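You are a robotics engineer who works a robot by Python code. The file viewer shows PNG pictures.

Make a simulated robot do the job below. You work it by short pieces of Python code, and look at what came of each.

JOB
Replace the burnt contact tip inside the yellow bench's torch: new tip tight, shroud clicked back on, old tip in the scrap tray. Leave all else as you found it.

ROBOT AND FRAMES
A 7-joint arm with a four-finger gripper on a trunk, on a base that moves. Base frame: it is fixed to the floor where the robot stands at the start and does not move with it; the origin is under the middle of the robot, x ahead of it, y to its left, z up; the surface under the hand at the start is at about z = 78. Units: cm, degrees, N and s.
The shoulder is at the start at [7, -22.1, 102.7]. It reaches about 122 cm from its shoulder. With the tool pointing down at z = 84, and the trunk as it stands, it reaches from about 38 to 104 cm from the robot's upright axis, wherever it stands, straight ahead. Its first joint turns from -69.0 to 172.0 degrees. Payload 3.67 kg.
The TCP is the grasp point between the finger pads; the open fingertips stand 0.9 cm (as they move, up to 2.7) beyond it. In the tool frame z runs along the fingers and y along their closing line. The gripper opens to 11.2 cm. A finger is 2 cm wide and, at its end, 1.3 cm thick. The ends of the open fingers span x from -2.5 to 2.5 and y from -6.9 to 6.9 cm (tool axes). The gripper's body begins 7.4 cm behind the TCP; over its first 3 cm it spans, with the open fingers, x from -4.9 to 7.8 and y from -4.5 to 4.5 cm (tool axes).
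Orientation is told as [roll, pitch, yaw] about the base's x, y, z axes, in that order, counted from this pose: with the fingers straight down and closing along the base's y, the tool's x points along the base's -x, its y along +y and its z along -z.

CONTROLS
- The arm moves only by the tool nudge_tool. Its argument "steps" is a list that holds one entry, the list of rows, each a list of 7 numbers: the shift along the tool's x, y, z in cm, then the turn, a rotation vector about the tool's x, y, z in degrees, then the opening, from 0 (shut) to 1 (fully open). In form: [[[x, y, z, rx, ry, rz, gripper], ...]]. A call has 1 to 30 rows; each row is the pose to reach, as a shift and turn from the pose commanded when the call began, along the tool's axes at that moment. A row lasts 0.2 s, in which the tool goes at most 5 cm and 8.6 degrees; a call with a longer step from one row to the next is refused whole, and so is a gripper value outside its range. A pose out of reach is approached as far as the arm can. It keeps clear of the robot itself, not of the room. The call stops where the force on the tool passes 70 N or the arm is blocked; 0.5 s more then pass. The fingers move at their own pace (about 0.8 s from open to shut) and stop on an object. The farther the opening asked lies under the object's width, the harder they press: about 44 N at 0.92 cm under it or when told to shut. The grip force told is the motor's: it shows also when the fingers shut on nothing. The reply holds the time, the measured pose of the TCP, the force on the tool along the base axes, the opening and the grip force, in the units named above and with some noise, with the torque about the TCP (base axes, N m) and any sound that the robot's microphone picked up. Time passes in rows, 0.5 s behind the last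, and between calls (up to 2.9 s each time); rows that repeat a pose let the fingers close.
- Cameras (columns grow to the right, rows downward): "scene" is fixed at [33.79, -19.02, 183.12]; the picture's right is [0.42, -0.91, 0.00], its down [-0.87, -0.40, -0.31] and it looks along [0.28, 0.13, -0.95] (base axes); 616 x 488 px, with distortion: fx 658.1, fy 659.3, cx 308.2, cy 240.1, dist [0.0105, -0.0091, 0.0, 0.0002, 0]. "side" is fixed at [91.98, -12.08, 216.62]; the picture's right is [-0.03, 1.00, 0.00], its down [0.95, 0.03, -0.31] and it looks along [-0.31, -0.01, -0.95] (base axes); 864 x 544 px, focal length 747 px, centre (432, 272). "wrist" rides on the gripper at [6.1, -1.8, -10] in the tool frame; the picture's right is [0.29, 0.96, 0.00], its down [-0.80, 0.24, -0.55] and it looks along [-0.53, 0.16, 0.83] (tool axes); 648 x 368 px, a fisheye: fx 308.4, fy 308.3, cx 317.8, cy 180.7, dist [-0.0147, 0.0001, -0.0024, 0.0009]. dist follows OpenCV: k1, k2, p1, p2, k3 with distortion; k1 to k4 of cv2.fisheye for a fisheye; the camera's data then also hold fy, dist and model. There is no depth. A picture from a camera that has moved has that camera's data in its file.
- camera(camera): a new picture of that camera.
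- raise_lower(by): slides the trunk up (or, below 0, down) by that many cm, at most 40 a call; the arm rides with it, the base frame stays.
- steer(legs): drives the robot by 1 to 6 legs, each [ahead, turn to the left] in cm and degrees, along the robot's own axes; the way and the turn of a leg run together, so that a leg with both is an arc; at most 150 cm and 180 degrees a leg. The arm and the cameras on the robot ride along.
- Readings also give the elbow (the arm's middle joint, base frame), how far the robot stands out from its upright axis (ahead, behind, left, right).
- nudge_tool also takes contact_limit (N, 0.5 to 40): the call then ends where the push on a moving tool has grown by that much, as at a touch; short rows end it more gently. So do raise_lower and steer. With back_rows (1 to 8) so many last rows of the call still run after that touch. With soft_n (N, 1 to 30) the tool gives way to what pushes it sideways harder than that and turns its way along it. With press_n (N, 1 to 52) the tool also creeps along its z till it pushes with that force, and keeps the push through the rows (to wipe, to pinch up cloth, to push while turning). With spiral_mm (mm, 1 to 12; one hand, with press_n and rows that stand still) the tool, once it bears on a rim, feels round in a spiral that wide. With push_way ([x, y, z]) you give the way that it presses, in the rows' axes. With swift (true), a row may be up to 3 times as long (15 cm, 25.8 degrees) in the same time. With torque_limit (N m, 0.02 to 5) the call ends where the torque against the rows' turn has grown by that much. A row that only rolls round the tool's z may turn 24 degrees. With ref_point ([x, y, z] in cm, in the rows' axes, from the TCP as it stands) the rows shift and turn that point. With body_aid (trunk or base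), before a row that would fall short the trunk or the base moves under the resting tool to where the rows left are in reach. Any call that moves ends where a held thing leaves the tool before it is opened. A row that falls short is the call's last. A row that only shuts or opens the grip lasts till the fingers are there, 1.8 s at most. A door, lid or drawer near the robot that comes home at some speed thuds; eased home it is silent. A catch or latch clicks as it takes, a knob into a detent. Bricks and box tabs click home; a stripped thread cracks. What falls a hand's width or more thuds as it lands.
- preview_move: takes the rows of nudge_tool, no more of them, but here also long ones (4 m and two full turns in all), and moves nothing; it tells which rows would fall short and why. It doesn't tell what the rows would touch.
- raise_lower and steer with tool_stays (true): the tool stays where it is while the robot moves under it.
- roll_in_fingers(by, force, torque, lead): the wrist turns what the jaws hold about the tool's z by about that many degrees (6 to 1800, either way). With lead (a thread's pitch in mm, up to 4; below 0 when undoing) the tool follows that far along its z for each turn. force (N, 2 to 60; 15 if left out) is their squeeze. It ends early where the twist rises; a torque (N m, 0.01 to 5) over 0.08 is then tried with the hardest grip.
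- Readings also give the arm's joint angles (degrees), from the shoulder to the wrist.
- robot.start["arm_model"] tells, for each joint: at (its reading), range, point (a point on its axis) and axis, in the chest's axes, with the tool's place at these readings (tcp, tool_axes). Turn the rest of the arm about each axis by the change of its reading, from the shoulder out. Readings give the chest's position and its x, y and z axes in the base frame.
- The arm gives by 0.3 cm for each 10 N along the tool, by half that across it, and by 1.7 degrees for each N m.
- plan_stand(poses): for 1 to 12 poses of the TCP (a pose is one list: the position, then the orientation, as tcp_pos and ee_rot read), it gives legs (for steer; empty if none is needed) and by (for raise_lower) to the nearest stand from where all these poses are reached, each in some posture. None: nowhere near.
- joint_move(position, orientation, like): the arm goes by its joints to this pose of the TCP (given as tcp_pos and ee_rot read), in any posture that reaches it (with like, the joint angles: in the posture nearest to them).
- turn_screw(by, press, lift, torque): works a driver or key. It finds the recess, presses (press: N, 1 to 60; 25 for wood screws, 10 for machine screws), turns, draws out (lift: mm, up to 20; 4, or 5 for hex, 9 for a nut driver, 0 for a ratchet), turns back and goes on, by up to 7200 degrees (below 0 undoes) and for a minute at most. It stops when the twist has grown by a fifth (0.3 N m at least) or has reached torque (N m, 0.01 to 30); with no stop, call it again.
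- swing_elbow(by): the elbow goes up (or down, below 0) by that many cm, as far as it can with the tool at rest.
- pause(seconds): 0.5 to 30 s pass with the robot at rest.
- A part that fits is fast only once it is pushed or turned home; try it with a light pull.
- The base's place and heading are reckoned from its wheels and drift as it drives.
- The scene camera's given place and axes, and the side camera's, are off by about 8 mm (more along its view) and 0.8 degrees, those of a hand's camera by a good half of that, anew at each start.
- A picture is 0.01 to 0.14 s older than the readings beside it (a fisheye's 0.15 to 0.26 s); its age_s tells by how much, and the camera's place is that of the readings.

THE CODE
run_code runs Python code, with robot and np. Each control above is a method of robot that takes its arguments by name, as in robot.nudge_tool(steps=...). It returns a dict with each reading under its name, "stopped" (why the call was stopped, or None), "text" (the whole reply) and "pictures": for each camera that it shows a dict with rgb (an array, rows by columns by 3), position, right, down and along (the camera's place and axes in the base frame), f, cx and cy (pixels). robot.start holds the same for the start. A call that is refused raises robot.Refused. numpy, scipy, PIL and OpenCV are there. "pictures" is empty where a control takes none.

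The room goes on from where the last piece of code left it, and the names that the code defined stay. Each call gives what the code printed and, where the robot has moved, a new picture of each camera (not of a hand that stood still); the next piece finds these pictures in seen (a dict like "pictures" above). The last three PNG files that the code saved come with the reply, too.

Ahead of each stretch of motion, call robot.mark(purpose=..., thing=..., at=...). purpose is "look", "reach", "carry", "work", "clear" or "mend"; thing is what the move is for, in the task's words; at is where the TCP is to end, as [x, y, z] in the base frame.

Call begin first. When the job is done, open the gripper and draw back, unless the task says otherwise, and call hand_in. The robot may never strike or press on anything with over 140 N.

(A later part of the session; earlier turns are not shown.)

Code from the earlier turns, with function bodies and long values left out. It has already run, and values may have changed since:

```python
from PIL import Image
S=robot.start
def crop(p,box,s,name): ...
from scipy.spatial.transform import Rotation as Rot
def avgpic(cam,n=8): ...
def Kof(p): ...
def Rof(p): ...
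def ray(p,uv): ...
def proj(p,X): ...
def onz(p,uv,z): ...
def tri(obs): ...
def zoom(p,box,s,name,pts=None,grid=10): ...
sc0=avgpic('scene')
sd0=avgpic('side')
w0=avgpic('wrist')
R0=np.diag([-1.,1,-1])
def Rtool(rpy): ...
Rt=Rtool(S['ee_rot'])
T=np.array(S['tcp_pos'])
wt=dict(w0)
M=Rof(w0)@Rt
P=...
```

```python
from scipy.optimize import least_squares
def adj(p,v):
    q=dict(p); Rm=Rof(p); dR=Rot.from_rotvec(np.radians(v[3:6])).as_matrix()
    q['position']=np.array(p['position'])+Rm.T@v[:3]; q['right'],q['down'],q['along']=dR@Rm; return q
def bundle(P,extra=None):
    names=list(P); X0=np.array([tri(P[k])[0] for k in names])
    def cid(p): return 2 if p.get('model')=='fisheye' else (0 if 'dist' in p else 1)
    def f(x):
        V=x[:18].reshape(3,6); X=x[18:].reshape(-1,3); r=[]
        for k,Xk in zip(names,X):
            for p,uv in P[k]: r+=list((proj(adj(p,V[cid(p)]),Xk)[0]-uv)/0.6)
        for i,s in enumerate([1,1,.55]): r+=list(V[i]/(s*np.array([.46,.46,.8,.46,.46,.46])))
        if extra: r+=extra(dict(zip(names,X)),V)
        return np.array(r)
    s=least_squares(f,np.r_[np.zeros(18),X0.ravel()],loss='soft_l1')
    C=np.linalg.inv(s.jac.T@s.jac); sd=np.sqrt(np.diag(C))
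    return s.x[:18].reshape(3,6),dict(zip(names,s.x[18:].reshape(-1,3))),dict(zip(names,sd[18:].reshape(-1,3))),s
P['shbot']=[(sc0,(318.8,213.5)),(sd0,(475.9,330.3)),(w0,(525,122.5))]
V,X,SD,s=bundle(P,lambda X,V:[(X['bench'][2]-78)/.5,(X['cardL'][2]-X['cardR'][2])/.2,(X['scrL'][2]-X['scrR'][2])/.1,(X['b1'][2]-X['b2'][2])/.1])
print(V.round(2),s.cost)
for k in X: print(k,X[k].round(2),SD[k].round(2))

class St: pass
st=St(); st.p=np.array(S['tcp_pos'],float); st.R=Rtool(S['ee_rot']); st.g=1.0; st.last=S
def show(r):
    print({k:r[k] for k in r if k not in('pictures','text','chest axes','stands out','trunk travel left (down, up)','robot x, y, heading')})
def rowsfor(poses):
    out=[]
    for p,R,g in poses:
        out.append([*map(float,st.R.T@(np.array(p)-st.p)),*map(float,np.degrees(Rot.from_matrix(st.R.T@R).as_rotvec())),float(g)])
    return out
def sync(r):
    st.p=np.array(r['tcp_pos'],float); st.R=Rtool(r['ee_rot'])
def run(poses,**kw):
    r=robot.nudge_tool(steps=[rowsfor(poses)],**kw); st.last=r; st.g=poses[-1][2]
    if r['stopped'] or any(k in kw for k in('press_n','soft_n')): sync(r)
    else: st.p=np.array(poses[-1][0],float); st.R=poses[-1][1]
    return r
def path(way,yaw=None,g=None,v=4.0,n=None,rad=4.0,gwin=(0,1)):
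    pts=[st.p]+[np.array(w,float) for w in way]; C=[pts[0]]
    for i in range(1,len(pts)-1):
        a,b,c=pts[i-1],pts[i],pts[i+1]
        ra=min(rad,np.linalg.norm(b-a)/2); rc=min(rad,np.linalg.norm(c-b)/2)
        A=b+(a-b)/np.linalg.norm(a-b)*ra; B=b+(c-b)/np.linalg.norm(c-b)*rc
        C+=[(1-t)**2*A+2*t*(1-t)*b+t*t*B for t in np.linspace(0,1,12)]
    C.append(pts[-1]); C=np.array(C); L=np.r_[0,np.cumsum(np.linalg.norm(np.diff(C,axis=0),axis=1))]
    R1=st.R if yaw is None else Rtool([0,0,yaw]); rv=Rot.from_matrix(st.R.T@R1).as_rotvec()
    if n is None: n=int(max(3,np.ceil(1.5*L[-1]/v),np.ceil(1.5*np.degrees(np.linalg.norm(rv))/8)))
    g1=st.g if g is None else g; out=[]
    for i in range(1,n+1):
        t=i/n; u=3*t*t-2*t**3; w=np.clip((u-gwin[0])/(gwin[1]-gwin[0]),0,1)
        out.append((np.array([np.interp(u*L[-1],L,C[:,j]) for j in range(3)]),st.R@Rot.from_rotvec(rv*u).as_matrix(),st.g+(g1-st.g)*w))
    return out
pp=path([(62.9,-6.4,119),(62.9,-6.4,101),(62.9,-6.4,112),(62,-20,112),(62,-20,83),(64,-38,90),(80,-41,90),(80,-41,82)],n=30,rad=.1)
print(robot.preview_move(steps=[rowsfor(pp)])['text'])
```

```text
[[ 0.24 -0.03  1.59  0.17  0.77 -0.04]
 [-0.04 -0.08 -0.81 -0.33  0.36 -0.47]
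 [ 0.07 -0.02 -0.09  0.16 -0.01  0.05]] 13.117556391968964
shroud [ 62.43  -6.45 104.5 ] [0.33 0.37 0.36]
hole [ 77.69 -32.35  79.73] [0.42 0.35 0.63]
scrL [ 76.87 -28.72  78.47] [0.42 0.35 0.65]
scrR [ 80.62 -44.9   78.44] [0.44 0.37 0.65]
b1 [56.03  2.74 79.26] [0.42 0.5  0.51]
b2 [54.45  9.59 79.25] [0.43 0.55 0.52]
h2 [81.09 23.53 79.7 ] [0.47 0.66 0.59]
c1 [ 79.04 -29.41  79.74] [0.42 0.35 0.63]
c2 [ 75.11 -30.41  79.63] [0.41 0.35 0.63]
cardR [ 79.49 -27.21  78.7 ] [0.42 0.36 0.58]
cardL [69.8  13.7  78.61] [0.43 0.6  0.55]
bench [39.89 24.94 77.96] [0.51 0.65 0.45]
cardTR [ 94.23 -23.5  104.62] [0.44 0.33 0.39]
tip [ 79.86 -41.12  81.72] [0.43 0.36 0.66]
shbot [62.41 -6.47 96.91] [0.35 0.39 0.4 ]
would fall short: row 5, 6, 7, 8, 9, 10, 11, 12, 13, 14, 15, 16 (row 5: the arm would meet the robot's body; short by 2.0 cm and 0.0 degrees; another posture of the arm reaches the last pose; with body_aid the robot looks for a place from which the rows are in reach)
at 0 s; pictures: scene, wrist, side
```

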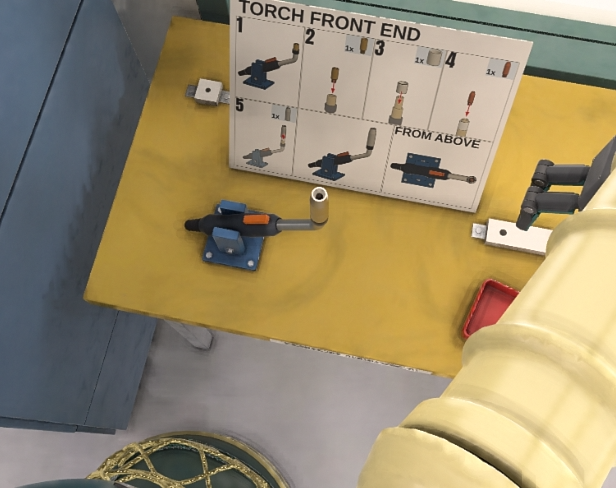

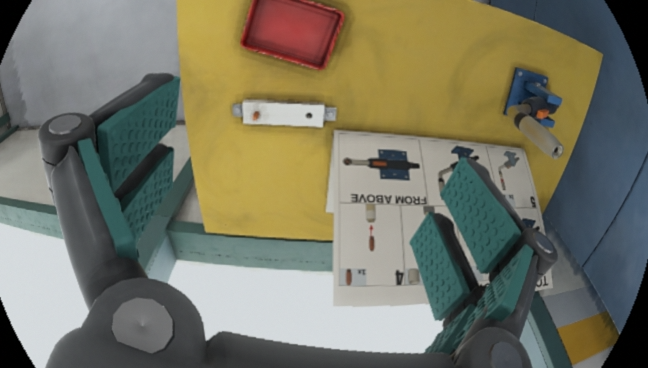

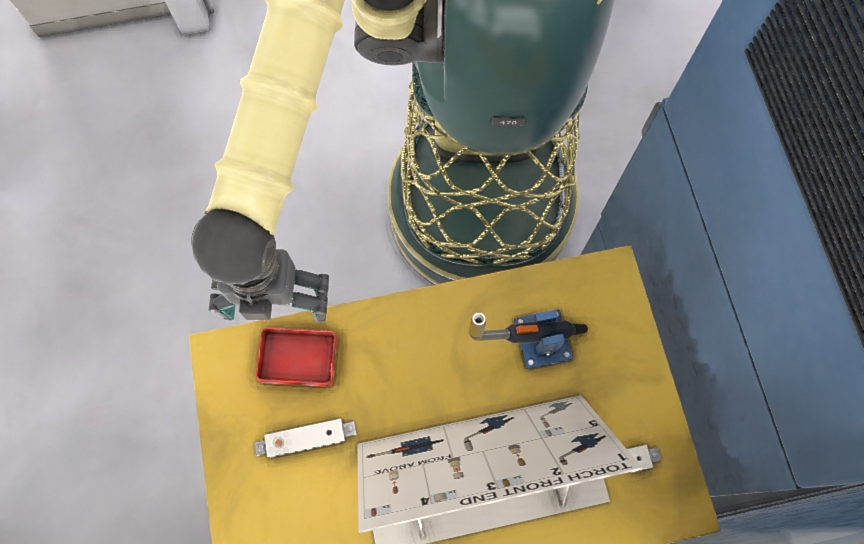

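```python
print([p[0].round(1) for p in pp[:18]])
for tgt in [(62.5,-6.4,112),(62.5,-6.4,102)]:
    q=path([tgt]); print(len(q),robot.preview_move(steps=[rowsfor(q)])['text'])
print(robot.plan_stand(poses=[[62.5,-6.4,112,0,0,0],[62.5,-6.4,101,0,0,0],[62,-20,84,0,0,0],[64,-38,86,0,0,0],[80,-41,82,0,0,0]])['text'])
AM=S['arm_model']
def fk(q,chest=np.array([-0.08,-0.11,102.67])):
    Rm=np.eye(3); t=np.zeros(3); pts=[]
    for i in range(7):
        a=np.array(AM['axis'][i]); c=np.array(AM['point'][i]); pts.append(Rm@c+t+chest)
        Ri=Rot.from_rotvec(a/np.linalg.norm(a)*np.radians(q[i]-AM['at'][i])).as_matrix()
        t=Rm@(c-Ri@c)+t; Rm=Rm@Ri
    return Rm@np.array(AM['tcp'])+t+chest,Rm@np.array(AM['tool_axes']).T,pts
def ik(p,R,q0,j2,chest=np.array([-0.08,-0.11,102.67])):
    lo=np.array([r[0] for r in AM['range']]);hi=np.array([r[1] for r in AM['range']])
    def f(q):
        a,b,_=fk(q,chest); return np.r_[a-p,50*Rot.from_matrix(b.T@R).as_rotvec(),(q[1]-j2)*.3]
    s=least_squares(f,np.clip(q0,lo+.1,hi-.1),bounds=(lo,hi)); return s.x,s.cost
for j2 in [-15,0,15,30,45,60,75]:
    for tgt in [(64.7,-34.7,119.5),(62.5,-6.4,112),(62.5,-6.4,102),(62,-20,84),(80,-41,82)]:
        q,c=ik(np.array(tgt),R0,np.array(AM['at']),j2); print(j2,tgt,q.round(0),round(c,2),fk(q)[2][3].round(0))
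```

```text
[array([ 64.7, -34.2, 119.5]), array([ 64.6, -32.9, 119.5]), array([ 64.4, -30.7, 119.4]), array([ 64.2, -27.8, 119.4]), array([ 64. , -24.1, 119.3]), array([ 63.7, -19.8, 119.2]), array([ 63.4, -15. , 119.1]), array([ 63.1,  -9.6, 119.1]), array([ 62.9,  -6.4, 116.4]), array([ 62.9,  -6.4, 110.2]), array([ 62.9,  -6.4, 103.6]), array([ 62.9,  -6.4, 105.2]), array([ 62.9,  -6.6, 112. ]), array([ 62.4, -13.7, 112. ]), array([ 62. , -20. , 111.1]), array([ 62. , -20. , 103.9]), array([ 62. , -20. ,  96.9]), array([ 62. , -20. ,  89.9])]
12 would fall short: row 5, 6, 7, 8, 9, 10, 11, 12 (row 5: the arm would meet the robot's body; short by 0.6 cm and 0.0 degrees; another posture of the arm reaches the last pose; with body_aid the robot looks for a place from which the rows are in reach)
13 every row is in reach
legs: []
by: 0.0
-15 (64.7, -34.7, 119.5) [164. -15. -30.  99.  22. -75. -32.] 0.0 [ 24. -11. 151.]
-15 (62.5, -6.4, 112) [170. -14.   7. 105.  14. -64.   3.] 0.85 [ 19. -10. 152.]
-15 (62.5, -6.4, 102) [166. -15.   8. 113.  16. -53.   1.] 0.0 [ 22.  -8. 151.]
-15 (62, -20, 84) [150. -15.  -7. 122.  31. -33. -26.] 0.0 [ 35.  -9. 145.]
-15 (80, -41, 82) [123. -15. -41.  91.  52. -57. -50.] 0.0 [ 51. -11. 128.]
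0 (64.7, -34.7, 119.5) [170.  -0. -14.  99.   3. -72. -15.] 0.0 [ 19. -23. 153.]
0 (62.5, -6.4, 112) [168.  -0.  18. 106.  -4. -63.  20.] 0.0 [ 21. -21. 153.]
0 (62.5, -6.4, 102) [163.  -0.  19. 113.  -7. -51.  22.] 0.0 [ 26. -21. 151.]
0 (62, -20, 84) [151.  -0.   3. 122.  -3. -29.   5.] 0.0 [ 35. -22. 146.]
0 (80, -41, 82) [132.   0. -21.  91.  22. -46. -30.] 0.0 [ 48. -24. 135.]
15 (64.7, -34.7, 119.5) [170.  15.   1.  97. -16. -74.   3.] 1.07 [ 19. -36. 151.]
15 (62.5, -6.4, 112) [161.  15.  33. 106. -24. -67.  39.] 0.0 [ 26. -34. 150.]
15 (62.5, -6.4, 102) [156.  15.  32. 113. -30. -57.  43.] 0.0 [ 31. -34. 148.]
15 (62, -20, 84) [149.  15.  13. 122. -36. -35.  34.] 0.0 [ 36. -35. 144.]
15 (80, -41, 82) [136.  15.  -5.  91. -10. -44.  -7.] 0.0 [ 44. -36. 136.]
30 (64.7, -34.7, 119.5) [170.  30.  15.  99. -32. -80.  18.] 0.0 [ 19. -47. 147.]
30 (62.5, -6.4, 112) [145.  30.  57. 106. -45. -80.  58.] 0.0 [ 35. -46. 140.]
30 (62.5, -6.4, 102) [141.  30.  53. 113. -51. -71.  62.] 0.0 [ 38. -46. 137.]
30 (62, -20, 84) [143.  30.  25. 122. -57. -47.  52.] 0.0 [ 37. -47. 137.]
30 (80, -41, 82) [135.  30.  11.  91. -39. -51.  13.] 0.0 [ 42. -48. 132.]
45 (64.7, -34.7, 119.5) [161.  45.  37.  99. -47. -92.  31.] 0.0 [ 22. -57. 138.]
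45 (62.5, -6.4, 112) [120.  38.  90. 107. -62. -99.  72.] 2.85 [ 45. -51. 124.]
45 (62.5, -6.4, 102) [111.  39.  90. 113. -70. -95.  75.] 1.75 [ 47. -52. 118.]
45 (62, -20, 84) [130.  45.  45. 122. -73. -65.  62.] 0.0 [ 38. -57. 125.]
45 (80, -41, 82) [127.  45.  33.  91. -62. -64.  26.] 0.0 [ 39. -58. 123.]
60 (64.7, -34.7, 119.5) [ 124.   57.   90.   99.  -66. -115.   47.] 0.36 [ 33. -64. 120.]
60 (62.5, -6.4, 112) [120.  39.  90. 109. -62. -99.  72.] 21.89 [ 44. -52. 124.]
60 (62.5, -6.4, 102) [111.  41.  90. 115. -70. -95.  75.] 18.52 [ 46. -54. 118.]
60 (62, -20, 84) [ 94.  56.  90. 122. -87. -91.  66.] 1.01 [ 39. -63. 105.]
60 (80, -41, 82) [ 91.  58.  90.  91. -89. -91.  33.] 0.22 [ 38. -64. 103.]
75 (64.7, -34.7, 119.5) [ 124.   59.   90.  101.  -66. -114.   47.] 12.92 [ 32. -65. 119.]
75 (62.5, -6.4, 112) [120.  41.  90. 110. -62. -98.  72.] 58.77 [ 43. -54. 123.]
75 (62.5, -6.4, 102) [111.  43.  90. 116. -70. -94.  74.] 53.02 [ 45. -55. 117.]
75 (62, -20, 84) [ 94.  58.  90. 123. -87. -91.  66.] 15.73 [ 38. -64. 105.]
75 (80, -41, 82) [ 91.  60.  90.  93. -89. -90.  33.] 11.97 [ 36. -65. 103.]
at 0 s; pictures: scene, wrist, side
```

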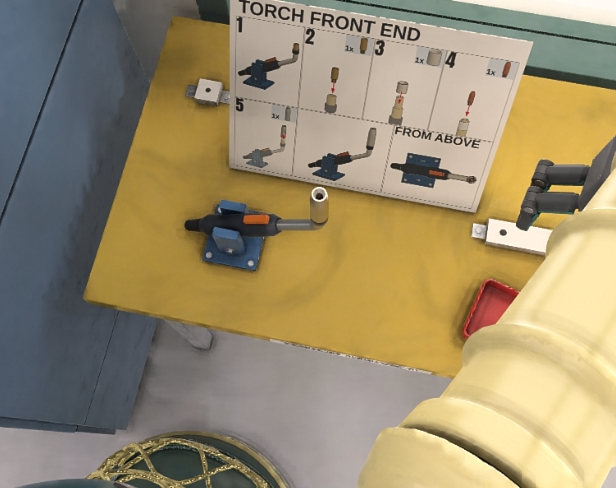

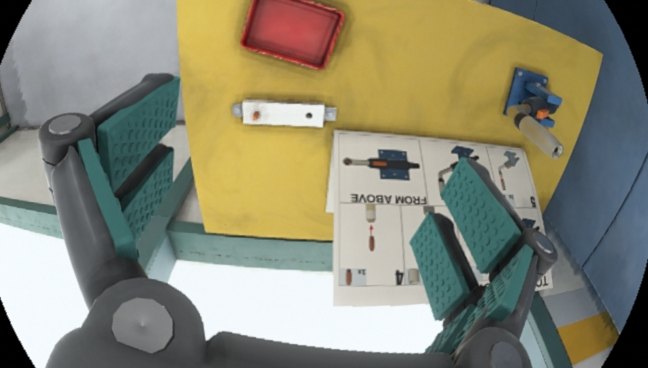

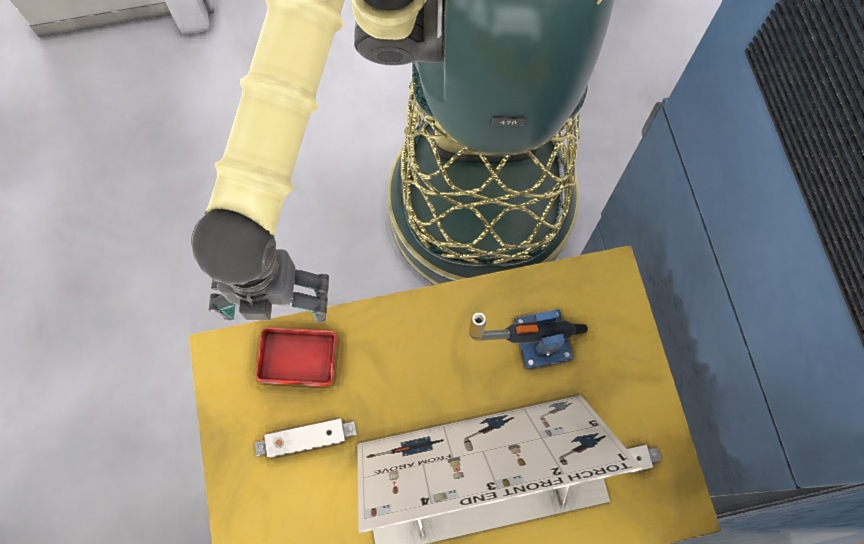

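```python
for way in [[(63.5,-26,111),(62.5,-6.4,111)],[(64,-30,110),(62.5,-6.4,109)],[(62.5,-6.4,109.5)],[(62.5,-6.4,110.5)],[(66,-22,113),(62.5,-6.4,112)]]:
    q=path(way,v=3); print(way,len(q),robot.preview_move(steps=[rowsfor(q)])['text'])
q1,c=ik(np.array([62.45,-6.45,111]),R0,np.array(AM['at']),20); print(q1.round(1))
for u in np.linspace(0,1,6):
    a,b,pts=fk(np.array(AM['at'])*(1-u)+q1*u); print(a.round(1),np.degrees(Rot.from_matrix(b.T@R0).magnitude()).round(1),pts[3].round(0))
```

```text
[(63.5, -26, 111), (62.5, -6.4, 111)] 16 would fall short: row 9, 10, 11, 12, 13, 14, 15, 16 (row 9: the arm would meet the robot's body; short by 0.5 cm and 0.0 degrees; another posture of the arm reaches the last pose; with body_aid the robot looks for a place from which the rows are in reach)
[(64, -30, 110), (62.5, -6.4, 109)] 17 every row is in reach
[(62.5, -6.4, 109.5)] 16 would fall short: row 7, 8, 9, 10, 11, 12, 13, 14, 15, 16 (row 7: the arm would meet the robot's body; short by 0.4 cm and 0.0 degrees; another posture of the arm reaches the last pose; with body_aid the robot looks for a place from which the rows are in reach)
[(62.5, -6.4, 110.5)] 15 would fall short: row 7, 8, 9, 10, 11, 12, 13, 14, 15 (row 7: the arm would meet the robot's body; short by 2.2 cm and 0.0 degrees; another posture of the arm reaches the last pose; with body_aid the robot looks for a place from which the rows are in reach)
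[(66, -22, 113), (62.5, -6.4, 112)] 16 would fall short: row 11, 12, 13, 14, 15, 16 (row 11: the arm would meet the robot's body; short by 2.0 cm and 0.0 degrees; another posture of the arm reaches the last pose; with body_aid the robot looks for a place from which the rows are in reach)
[157.1  20.   38.9 107.2 -31.6 -69.1  45.4]
[ 64.6 -34.8 119.4] 0.0 [ 20. -22. 153.]
[ 65.5 -28.9 114.6] 4.8 [ 22. -25. 152.]
[ 65.5 -22.9 111.3] 7.3 [ 24. -28. 152.]
[ 64.9 -17.  109.6] 7.3 [ 26. -31. 150.]
[ 63.9 -11.4 109.5] 4.9 [ 28. -35. 149.]
[ 62.4  -6.4 111. ] 0.0 [ 29. -38. 147.]
at 0 s; pictures: scene, wrist, side
```

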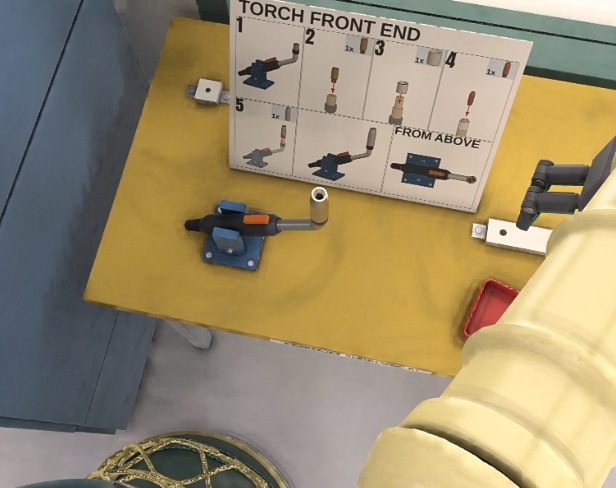

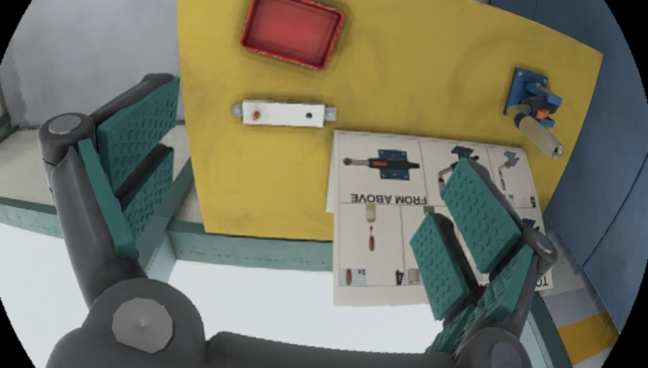

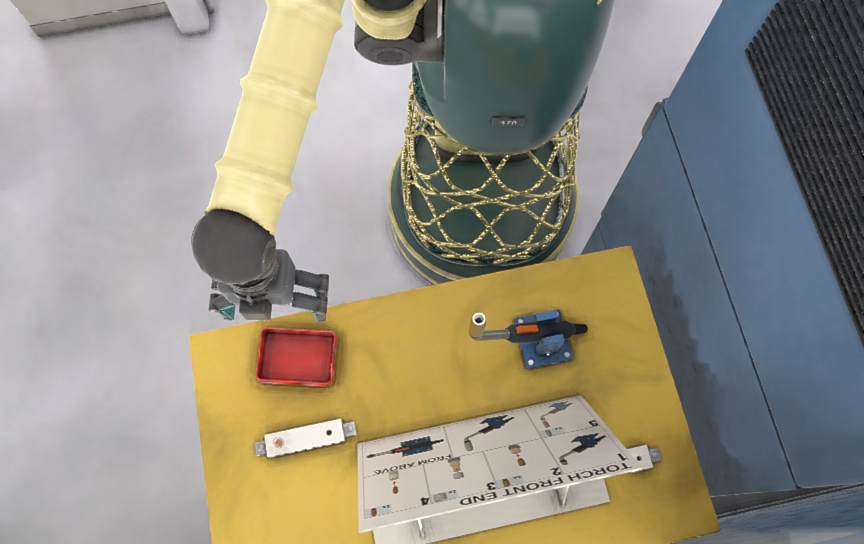

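```python
q1,c=ik(np.array([62.45,-6.45,112]),R0,np.array(AM['at']),21)
robot.mark(purpose='reach',thing='shroud',at=[62.45,-6.45,112])
r=robot.joint_move(position=[62.45,-6.45,112],orientation=[0,0,0],like=[float(a) for a in q1]); show(r); sync(r)
w1=avgpic('wrist'); print(w1['position'],Rof(w1))
zoom(w1,(220,40,440,220),5,'a.png')
```

```text
{'stopped': None, 'time_s': 2.8, 'tcp_pos': [62.45, -6.5, 111.94], 'ee_rot': [-0.1, -0.3, 0.0], 'contact_force': [0.0, -0.7, -0.4], 'moment': [0.01, -0.02, -0.02], 'grip_width': 11.22, 'gripper_force': 0.0, 'joint angles': [156.0, 21.9, 41.8, 106.8, -34.0, -71.4, 47.6], 'elbow': [29.4, -39.33, 146.52], 'chest position': [-0.1, -0.09, 102.66]}
[ 56.25  -8.26 121.94] [[-0.288   0.9576 -0.0038]
 [ 0.7941  0.2411  0.5579]
 [ 0.5351  0.1577 -0.8299]]
at 3 s; pictures: scene, wrist, side, a.png
```

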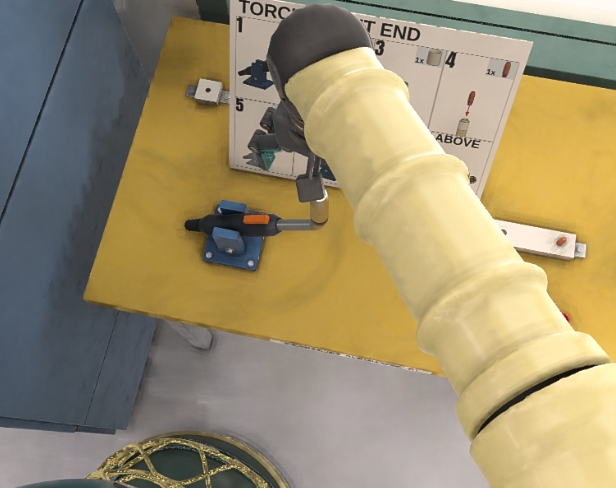

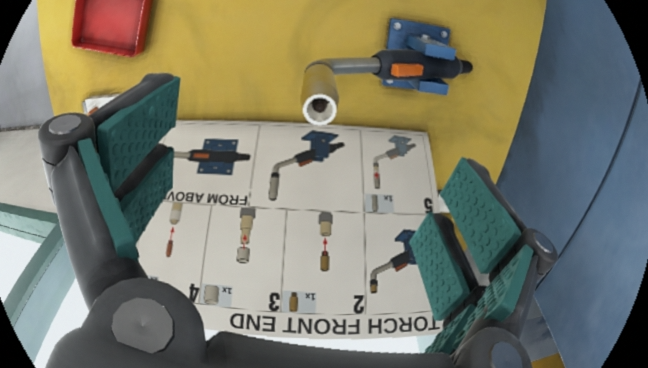

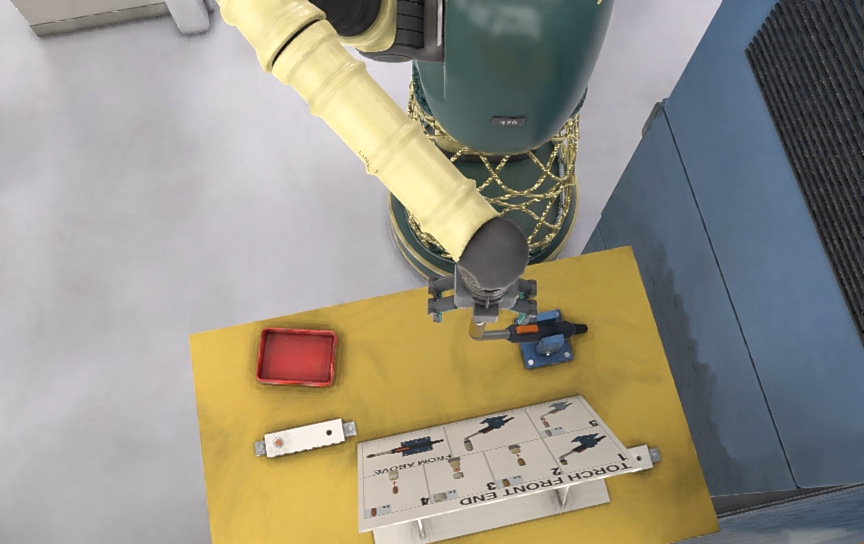

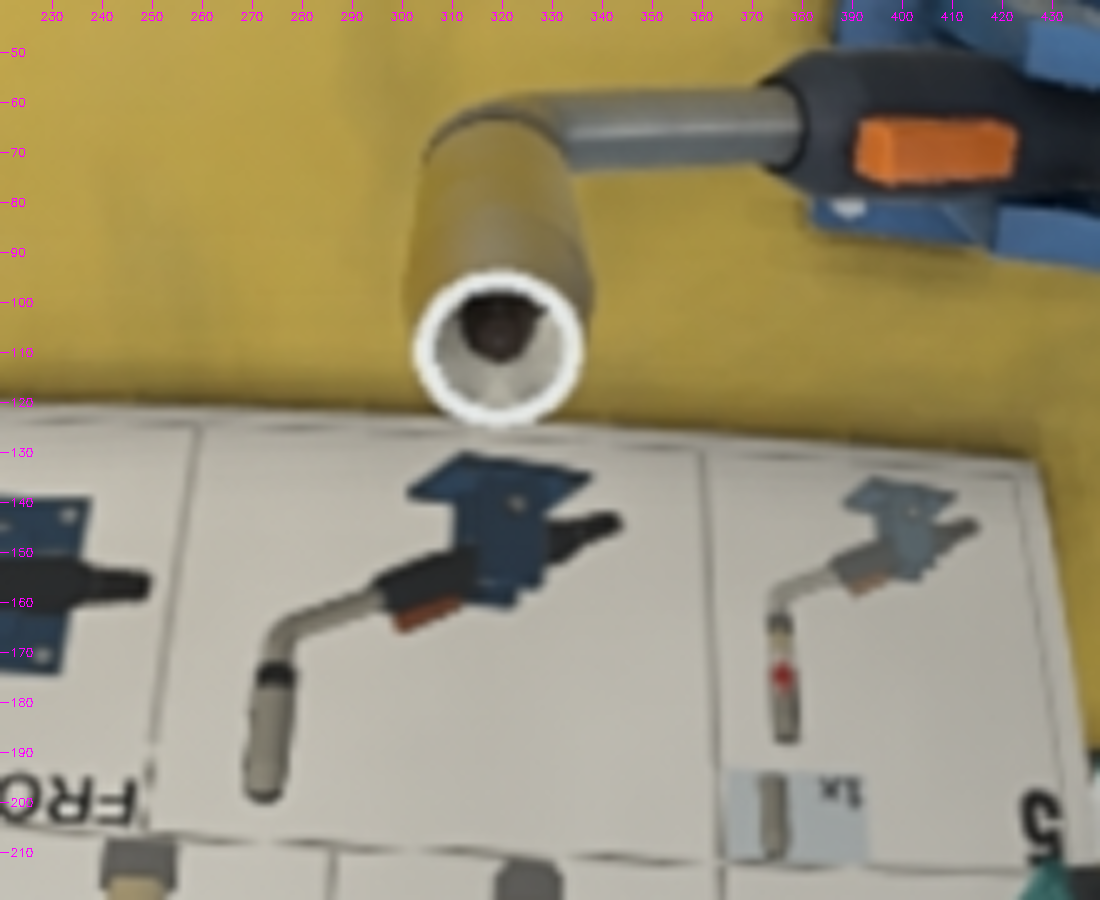

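```python
ps=[robot.camera(camera='wrist')['pictures']['wrist'] for i in range(6)]
for p in ps: print(p['position'],p['along'],p['right'])
sc1=avgpic('scene'); sd1=avgpic('side')
zoom(sc1,(490,205,600,275),10,'a.png')
zoom(w1,(360,5,480,105),9,'b.png')
zoom(w1,(285,50,355,135),12,'c.png')
```

```text
[ 56.25  -8.26 121.94] [ 0.5351  0.1577 -0.8299] [-0.288   0.9576 -0.0038]
[ 56.25  -8.26 121.94] [ 0.5351  0.1577 -0.8299] [-0.288   0.9576 -0.0038]
[ 56.25  -8.26 121.94] [ 0.5351  0.1577 -0.8299] [-0.288   0.9576 -0.0038]
[ 56.25  -8.26 121.94] [ 0.5351  0.1577 -0.8299] [-0.288   0.9576 -0.0038]
[ 56.25  -8.26 121.94] [ 0.5351  0.1577 -0.8299] [-0.288   0.9576 -0.0038]
[ 56.25  -8.26 121.94] [ 0.5351  0.1577 -0.8299] [-0.288   0.9576 -0.0038]
at 3 s; pictures: a.png, b.png, c.png
```

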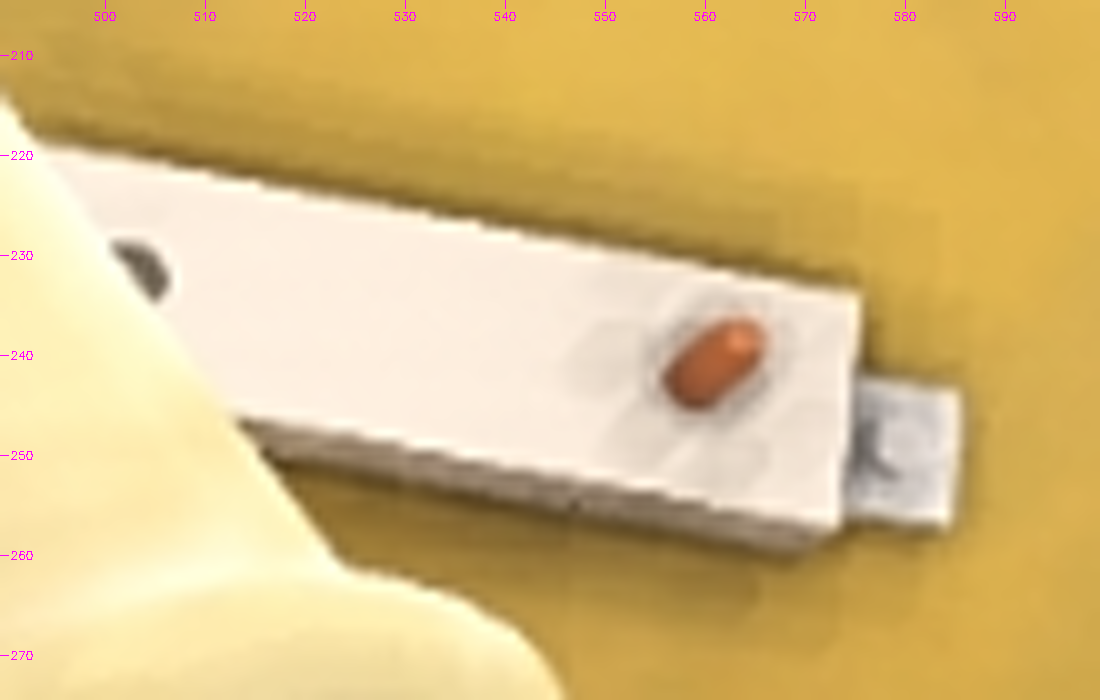

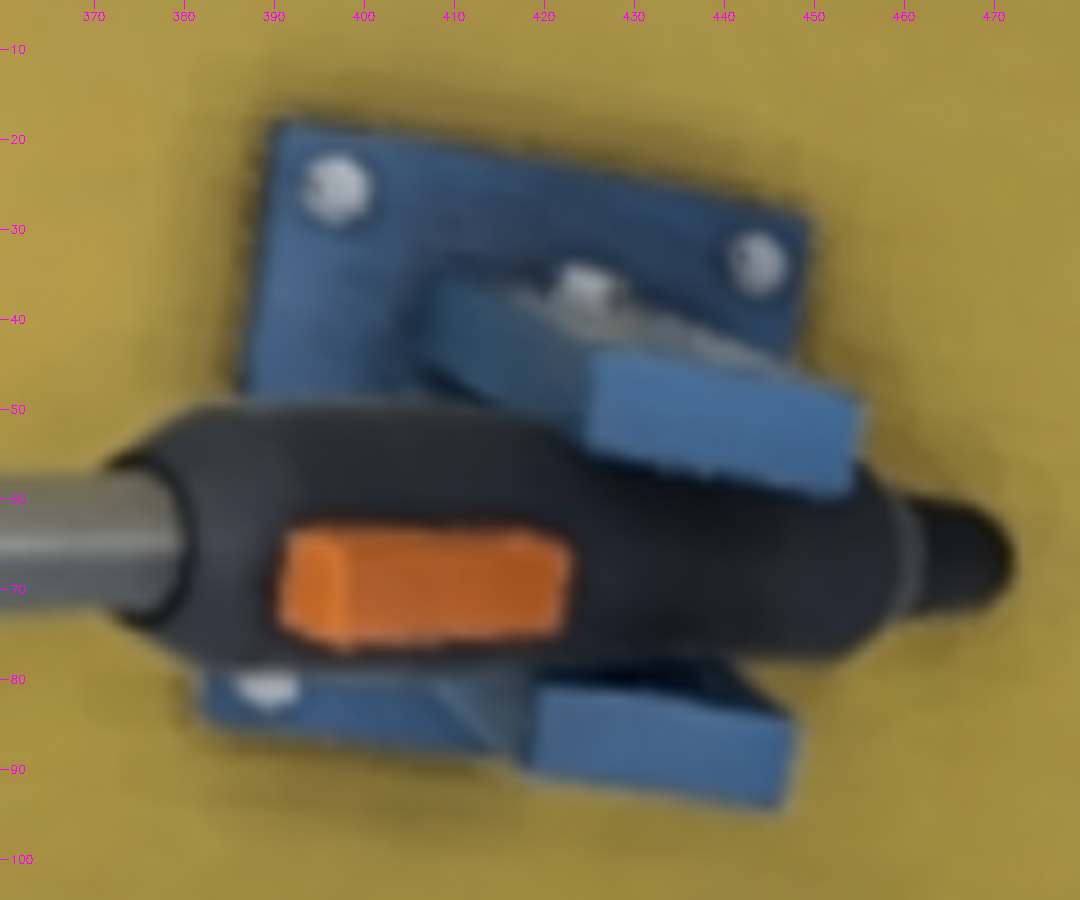

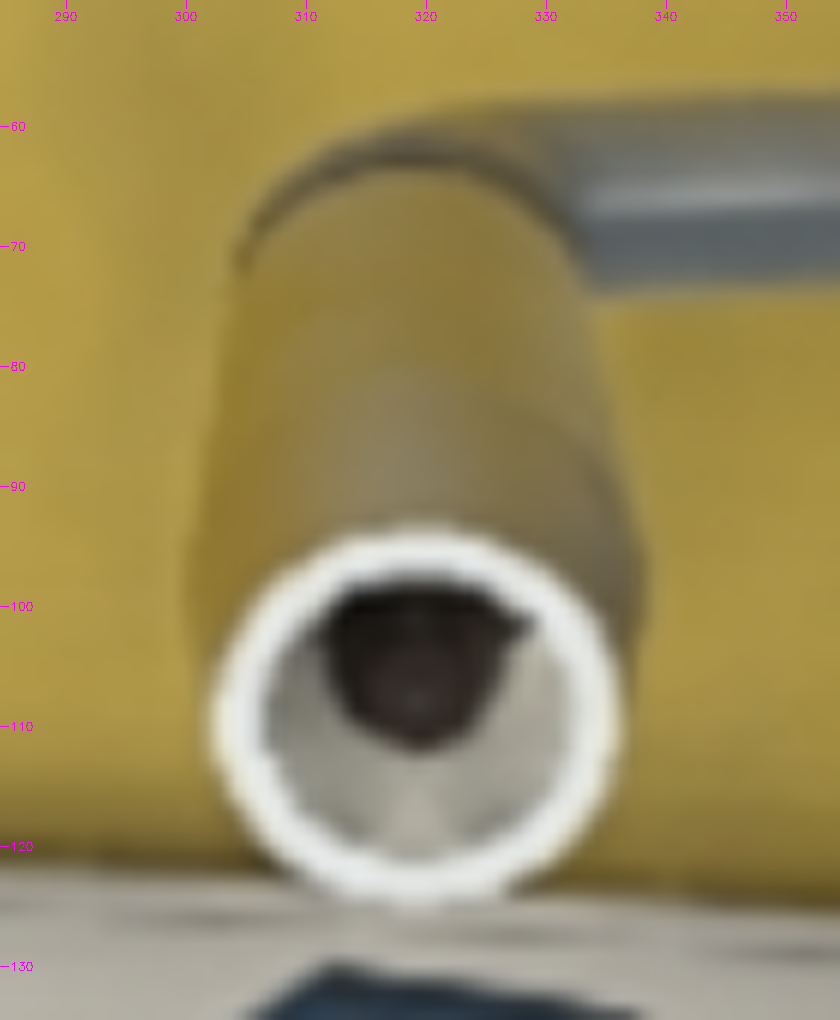

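```python
P['shroud'].append((w1,(319.3,109.1)))
P['b1'].append((w1,(396.9,25.4))); P['b2'].append((w1,(443.7,33.8)))
P['cardL'].append((w1,(426.8,132.3)))
P['shbot'].append((w1,(318.8,77.6)))
P['tip'].append((sc1,(563.6,238.6)))
P['tipbase']=[(sc1,(559.2,242.2)),(sd0,(278,442)),(w0,(256.2,113.6))]
P['c3']=[(sc1,(575.3,234)),(sd0,(266.7,457)),(w0,(242.7,123))]
P['c4']=[(sc1,(573.5,257)),(sd0,(263.8,434.3)),(w0,(242.2,101.3))]
P['scrR'].append((sc1,(579.3,249.5)))
P['j1']=[(sc0,(236.3,239.3)),(sd0,(535.2,314.5)),(w1,(425.5,43.6)),(w0,(548,94.5))]
P['j2']=[(sc0,(221,199.5)),(sd0,(563.7,341)),(w1,(446.6,94.7)),(w0,(552.3,127.3))]
ex=lambda X,V:[(X['bench'][2]-78)/.5,(X['cardL'][2]-X['cardR'][2])/.2,(X['scrL'][2]-X['scrR'][2])/.1,(X['b1'][2]-X['b2'][2])/.1]
V,X,SD,s=bundle(P,ex)
print(V.round(2),s.cost)
for k in X: print(k,X[k].round(2),SD[k].round(2),[ (proj(adj(p,V[2 if p.get('model')=='fisheye' else (0 if 'dist' in p else 1)]),X[k])[0]-uv).round(1).tolist() for p,uv in P[k]])
a=zoom(w1,(150,65,195,195),8,None);b=zoom(w1,(400,145,480,275),8,None)
Image.fromarray(np.hstack([a,b])).save('a.png')
a=zoom(w0,(150,65,195,195),8,None);b=zoom(w0,(400,145,480,275),8,None)
Image.fromarray(np.hstack([a,b])).save('b.png')
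```

```text
[[ 0.06  0.03  1.16 -0.01  0.74 -0.41]
 [-0.25 -0.07 -1.46 -0.28  0.13 -0.77]
 [ 0.09  0.02 -0.1   0.22  0.05 -0.25]] 22.489018888885727
shroud [ 62.6   -6.23 104.43] [0.3  0.26 0.33] [[0.3, -0.1], [0.0, 0.2], [0.3, -0.9], [0.0, 0.2]]
hole [ 77.83 -32.31  79.58] [0.4  0.33 0.5 ] [[-0.1, 0.1], [-0.0, -0.0], [-0.1, 0.1]]
scrL [ 77.05 -28.65  78.28] [0.4  0.32 0.5 ] [[-0.0, 0.1], [0.3, 0.4], [-0.1, -0.3]]
scrR [ 80.69 -44.87  78.24] [0.43 0.36 0.51] [[0.0, -0.5], [0.2, 0.4], [0.3, -0.0]]
b1 [56.31  3.11 79.08] [0.37 0.3  0.41] [[0.4, 0.1], [0.1, 0.4], [-0.0, 0.1], [0.4, -0.4]]
b2 [54.76 10.01 79.07] [0.36 0.3  0.41] [[0.2, 0.1], [-0.0, 0.4], [0.2, -0.2]]
h2 [81.61 23.86 79.71] [0.37 0.34 0.52] [[0.0, 0.0], [0.0, -0.0]]
c1 [ 79.21 -29.35  79.6 ] [0.4  0.32 0.5 ] [[-0.0, -0.5], [-0.0, -0.1], [-0.1, -0.4]]
c2 [ 75.25 -30.34  79.47] [0.4  0.33 0.52] [[-0.8, -0.1], [-0.6, -0.1], [-0.2, 0.1]]
cardR [ 79.66 -27.14  78.61] [0.4  0.32 0.45] [[-0.2, 0.4], [-0.2, 0.2], [0.0, 0.2]]
cardL [70.22 14.11 78.56] [0.37 0.32 0.45] [[-0.7, -0.8], [-0.4, -0.0], [0.2, 0.4], [-0.4, -1.2]]
bench [40.17 25.56 77.83] [0.38 0.35 0.42] [[-0.3, -0.2], [-0.4, -0.4], [-0.5, 0.3]]
cardTR [ 94.49 -23.54 104.59] [0.34 0.29 0.37] [[-1.5, -0.0], [-0.5, 0.0], [-0.2, 0.2]]
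tip [ 79.95 -41.16  81.53] [0.41 0.34 0.52] [[-0.8, -0.0], [0.2, -0.2], [-0.2, -0.3]]
shbot [62.62 -6.24 96.85] [0.32 0.27 0.35] [[0.2, 0.7], [0.2, -0.1], [-0.1, 0.6], [0.1, 0.0]]
tipbase [ 79.8  -41.18  79.91] [0.42 0.34 0.53] [[0.4, 0.1], [0.7, 0.0], [-0.0, -0.1]]
c3 [ 82.44 -43.23  79.36] [0.42 0.35 0.54] [[0.3, 0.1], [0.2, 0.0], [0.2, 0.0]]
c4 [ 78.43 -44.07  79.51] [0.42 0.35 0.56] [[-0.0, 0.5], [0.1, -0.0], [-0.1, 0.5]]
j1 [57.09  5.02 86.92] [0.34 0.28 0.39] [[0.3, 0.1], [0.2, -0.1], [0.0, 0.1], [0.0, -0.1]]
j2 [61.94 10.08 87.05] [0.34 0.3  0.4 ] [[0.1, -0.3], [0.9, -0.1], [-0.6, -0.4], [0.3, 0.0]]
at 3 s; pictures: a.png, b.png
```

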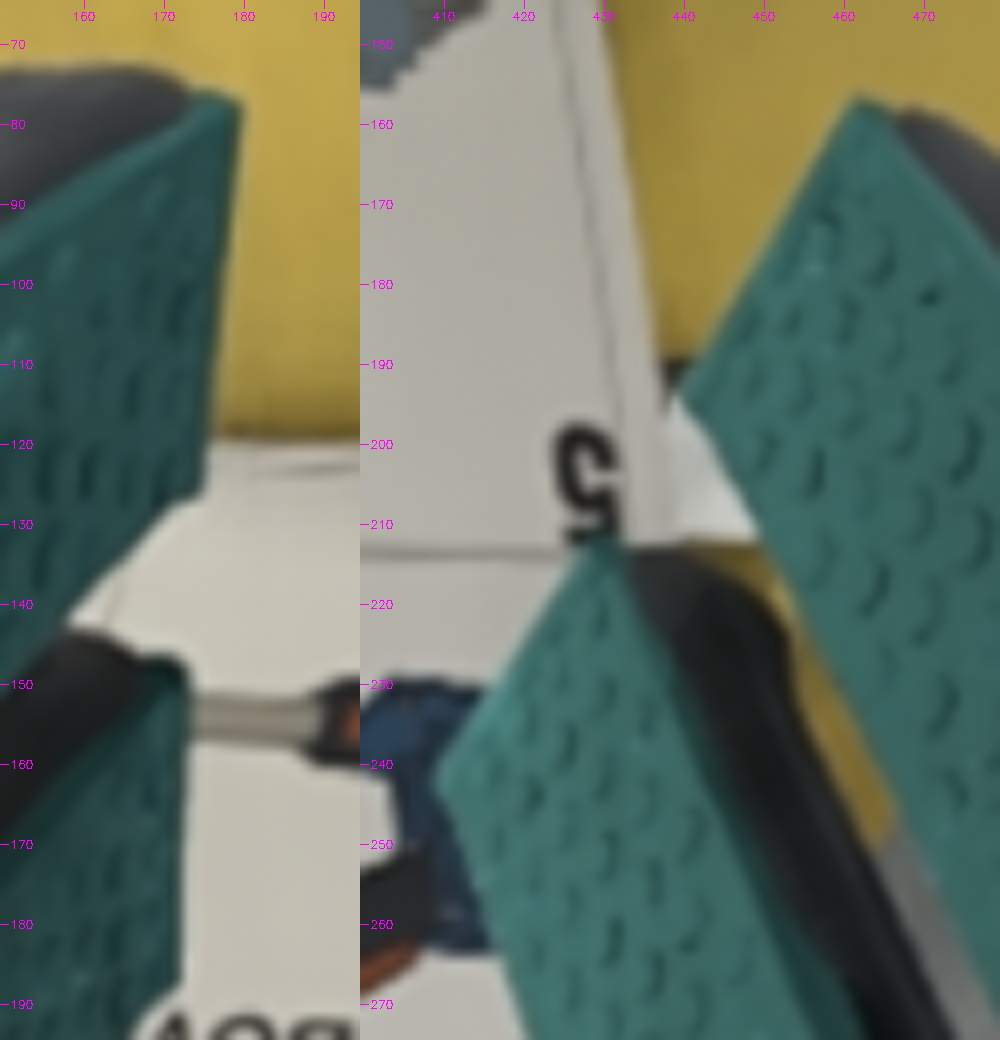

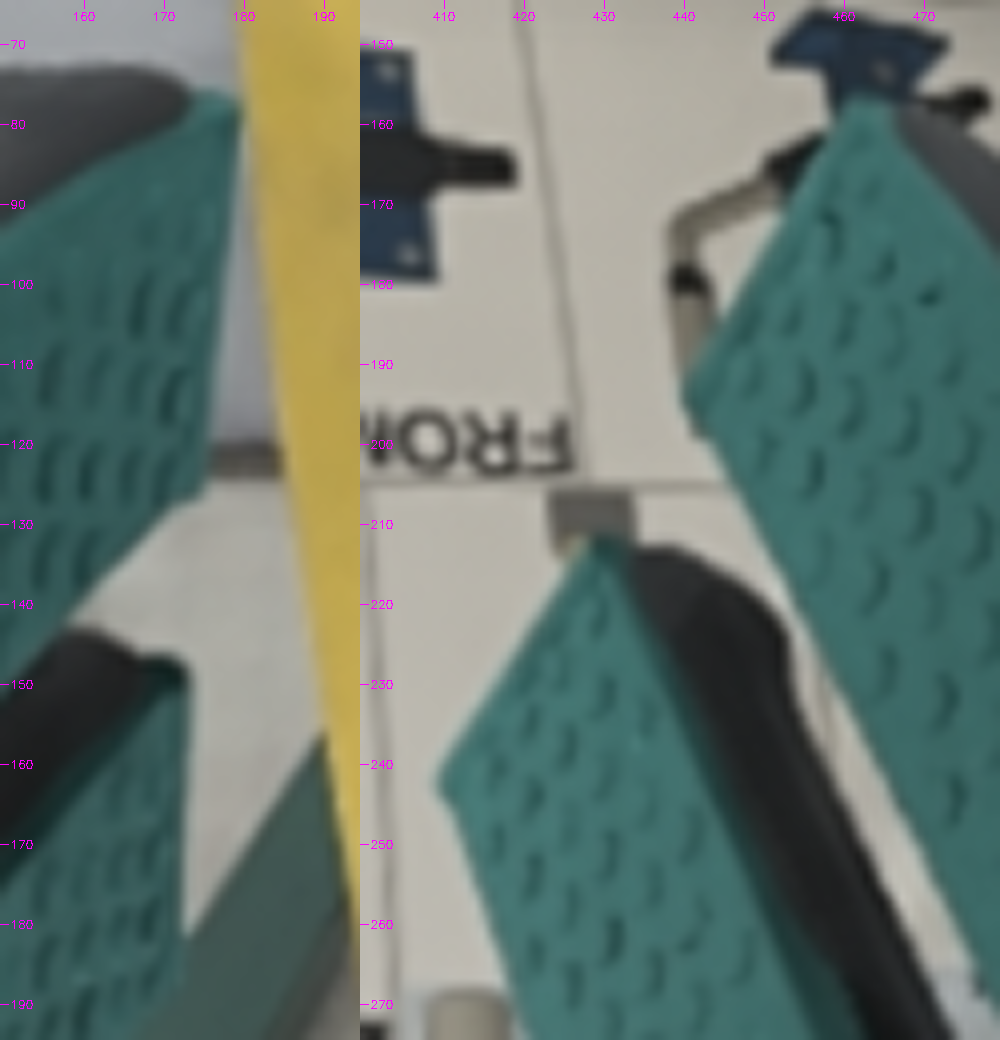

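```python
print(Rtool(r['ee_rot']).T@(w1['position']-np.array(r['tcp_pos'])))
wt['position']=np.array([6.1,-1.8,-10.0])
FL=[(179.8,77),(175,126),(173.2,148),(172.3,187.5)];FR=[(461.3,156.7),(439.2,194.3),(428.3,211.5),(408.7,241.8)]
def fres(v,a,b,zt,h=5.61,FL=FL,FR=FR):
    c=adj(wt,v); r=[]
    for sgn,F in((-1,FL),(1,FR)):
        r+=list((proj(c,[(x,sgn*h,zt) for x in(a,b,-b,-a)])-np.array(F)).ravel()/.5)
    return r
def f(x): return np.r_[fres(x[:6],*x[6:9]),x[:6]/np.array([.3,.3,.45,.3,.3,.3]),(x[6]-2.5)/.1,(x[8]-.9)/.3]
s=least_squares(f,np.r_[np.zeros(6),2.5,.5,.9]); print(s.x.round(2),s.cost,np.sqrt(np.diag(np.linalg.inv(s.jac.T@s.jac))).round(2)); print(s.fun.round(1)); print(adj(wt,s.x[:6])['position'])
```

```text
[  6.14755537  -1.77750702 -10.02923884]
[ 0.18 -0.25  0.39  0.14 -0.21  0.07  2.49  0.5   0.62] 3.2256291528162664 [0.06 0.14 0.2  0.25 0.24 0.08 0.01 0.01 0.24]
[ 0.1  0.3 -0.2  0.   0.5  0.3 -0.2 -0.7 -0.5 -0.8 -0.2  0.   0.5  0.2
  0.3  0.9  0.6 -0.8  0.9  0.5 -0.7  0.2 -0.1 -0.9]
[ 6.14479425 -1.62792747 -9.5386194 ]
at 3 s; pictures: none, as the robot has not moved
```

```python
ex2=lambda X,V:ex(X,V)+fres(V[2],2.5,.5,ZT)
for ZT in (0.9,0.7,0.5):
    V,X,SD,s=bundle(P,ex2); print(ZT,V[2].round(2),round(s.cost,1),[(k,X[k].round(2)) for k in('shroud','shbot','tip','tipbase','bench','cardR')],SD['shroud'].round(2))
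q=path([(62.6,-6.1,102.5),(62.6,-6.1,113),(62,-20,113),(62,-20,84)],n=30,rad=.1)
print(robot.preview_move(steps=[rowsfor(q)])['text'])
```

```text
0.9 [ 0.22 -0.46  0.62  0.4  -0.    0.  ] 30.6 [('shroud', array([ 62.6 ,  -6.09, 103.6 ])), ('shbot', array([62.65, -6.11, 96.04])), ('tip', array([ 80.12, -40.97,  80.69])), ('tipbase', array([ 79.98, -40.99,  79.06])), ('bench', array([40.08, 25.6 , 76.93])), ('cardR', array([ 79.79, -26.95,  77.74]))] [0.07 0.04 0.14]
0.7 [ 0.22 -0.35  0.45  0.41 -0.01  0.  ] 29.4 [('shroud', array([ 62.6 ,  -6.09, 103.8 ])), ('shbot', array([62.65, -6.11, 96.24])), ('tip', array([ 80.12, -40.97,  80.91])), ('tipbase', array([ 79.98, -40.99,  79.28])), ('bench', array([40.08, 25.6 , 77.13])), ('cardR', array([ 79.79, -26.95,  77.96]))] [0.07 0.04 0.14]
0.5 [ 0.22 -0.24  0.28  0.41 -0.01  0.  ] 28.4 [('shroud', array([ 62.6 ,  -6.09, 104.  ])), ('shbot', array([62.65, -6.11, 96.44])), ('tip', array([ 80.12, -40.97,  81.12])), ('tipbase', array([ 79.98, -40.98,  79.49])), ('bench', array([40.08, 25.6 , 77.32])), ('cardR', array([ 79.79, -26.95,  78.17]))] [0.07 0.04 0.14]
every row is in reach
at 3 s; pictures: scene, wrist, side
```

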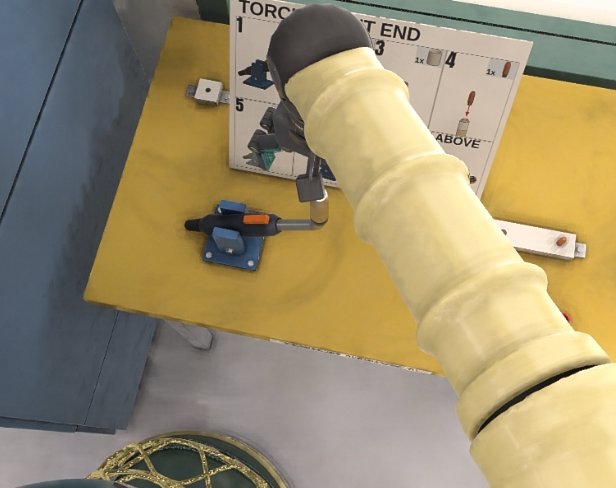

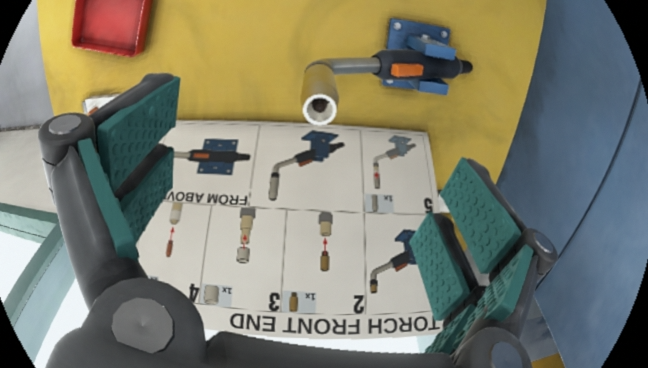

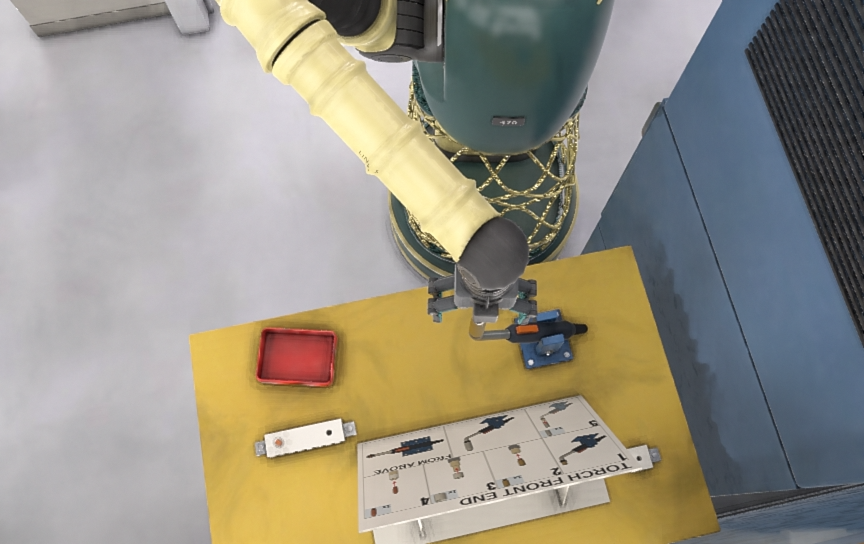

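```python
ZT=.7; V,X,SD,s=bundle(P,ex2)
st.p=np.array([62.45,-6.45,112.]); st.R=Rtool([0,0,0])
robot.mark(purpose='reach',thing='shroud',at=[62.6,-6.1,101.8])
r=run(path([(62.6,-6.1,107),(62.6,-6.1,101.8)],yaw=0,g=.38,v=2.5)); show(r)
w2=avgpic('wrist'); print(w2['position'],Rof(w2))
c=adj(w2,V[2])
th=np.linspace(0,2*np.pi,24)
circ=lambda x,y,z,rr:np.c_[x+rr*np.cos(th),y+rr*np.sin(th),z+0*th]
zoom(w2,(200,60,440,330),4,'a.png',pts=np.vstack([proj(c,circ(62.6,-6.1,103.8,1.0)),proj(c,circ(62.6,-6.1,96.3,1.2))]))
```

```text
{'stopped': None, 'time_s': 4.6, 'tcp_pos': [62.65, -6.07, 101.82], 'ee_rot': [-0.1, -0.2, 0.0], 'contact_force': [-0.8, -0.3, -0.3], 'moment': [-0.03, -0.04, -0.01], 'grip_width': 4.22, 'gripper_force': 0.1, 'joint angles': [151.1, 20.5, 39.0, 112.7, -38.6, -61.1, 51.0], 'elbow': [33.26, -38.29, 144.64], "joints allow a turn about the tool's z of": [160.0, -250.0], 'chest position': [-0.08, -0.13, 102.7]}
[ 56.37  -7.98 111.63] [[-0.2869  0.9579 -0.0013]
 [ 0.7971  0.2395  0.5543]
 [ 0.5313  0.158  -0.8323]]
at 5 s; pictures: scene, wrist, side, a.png
```

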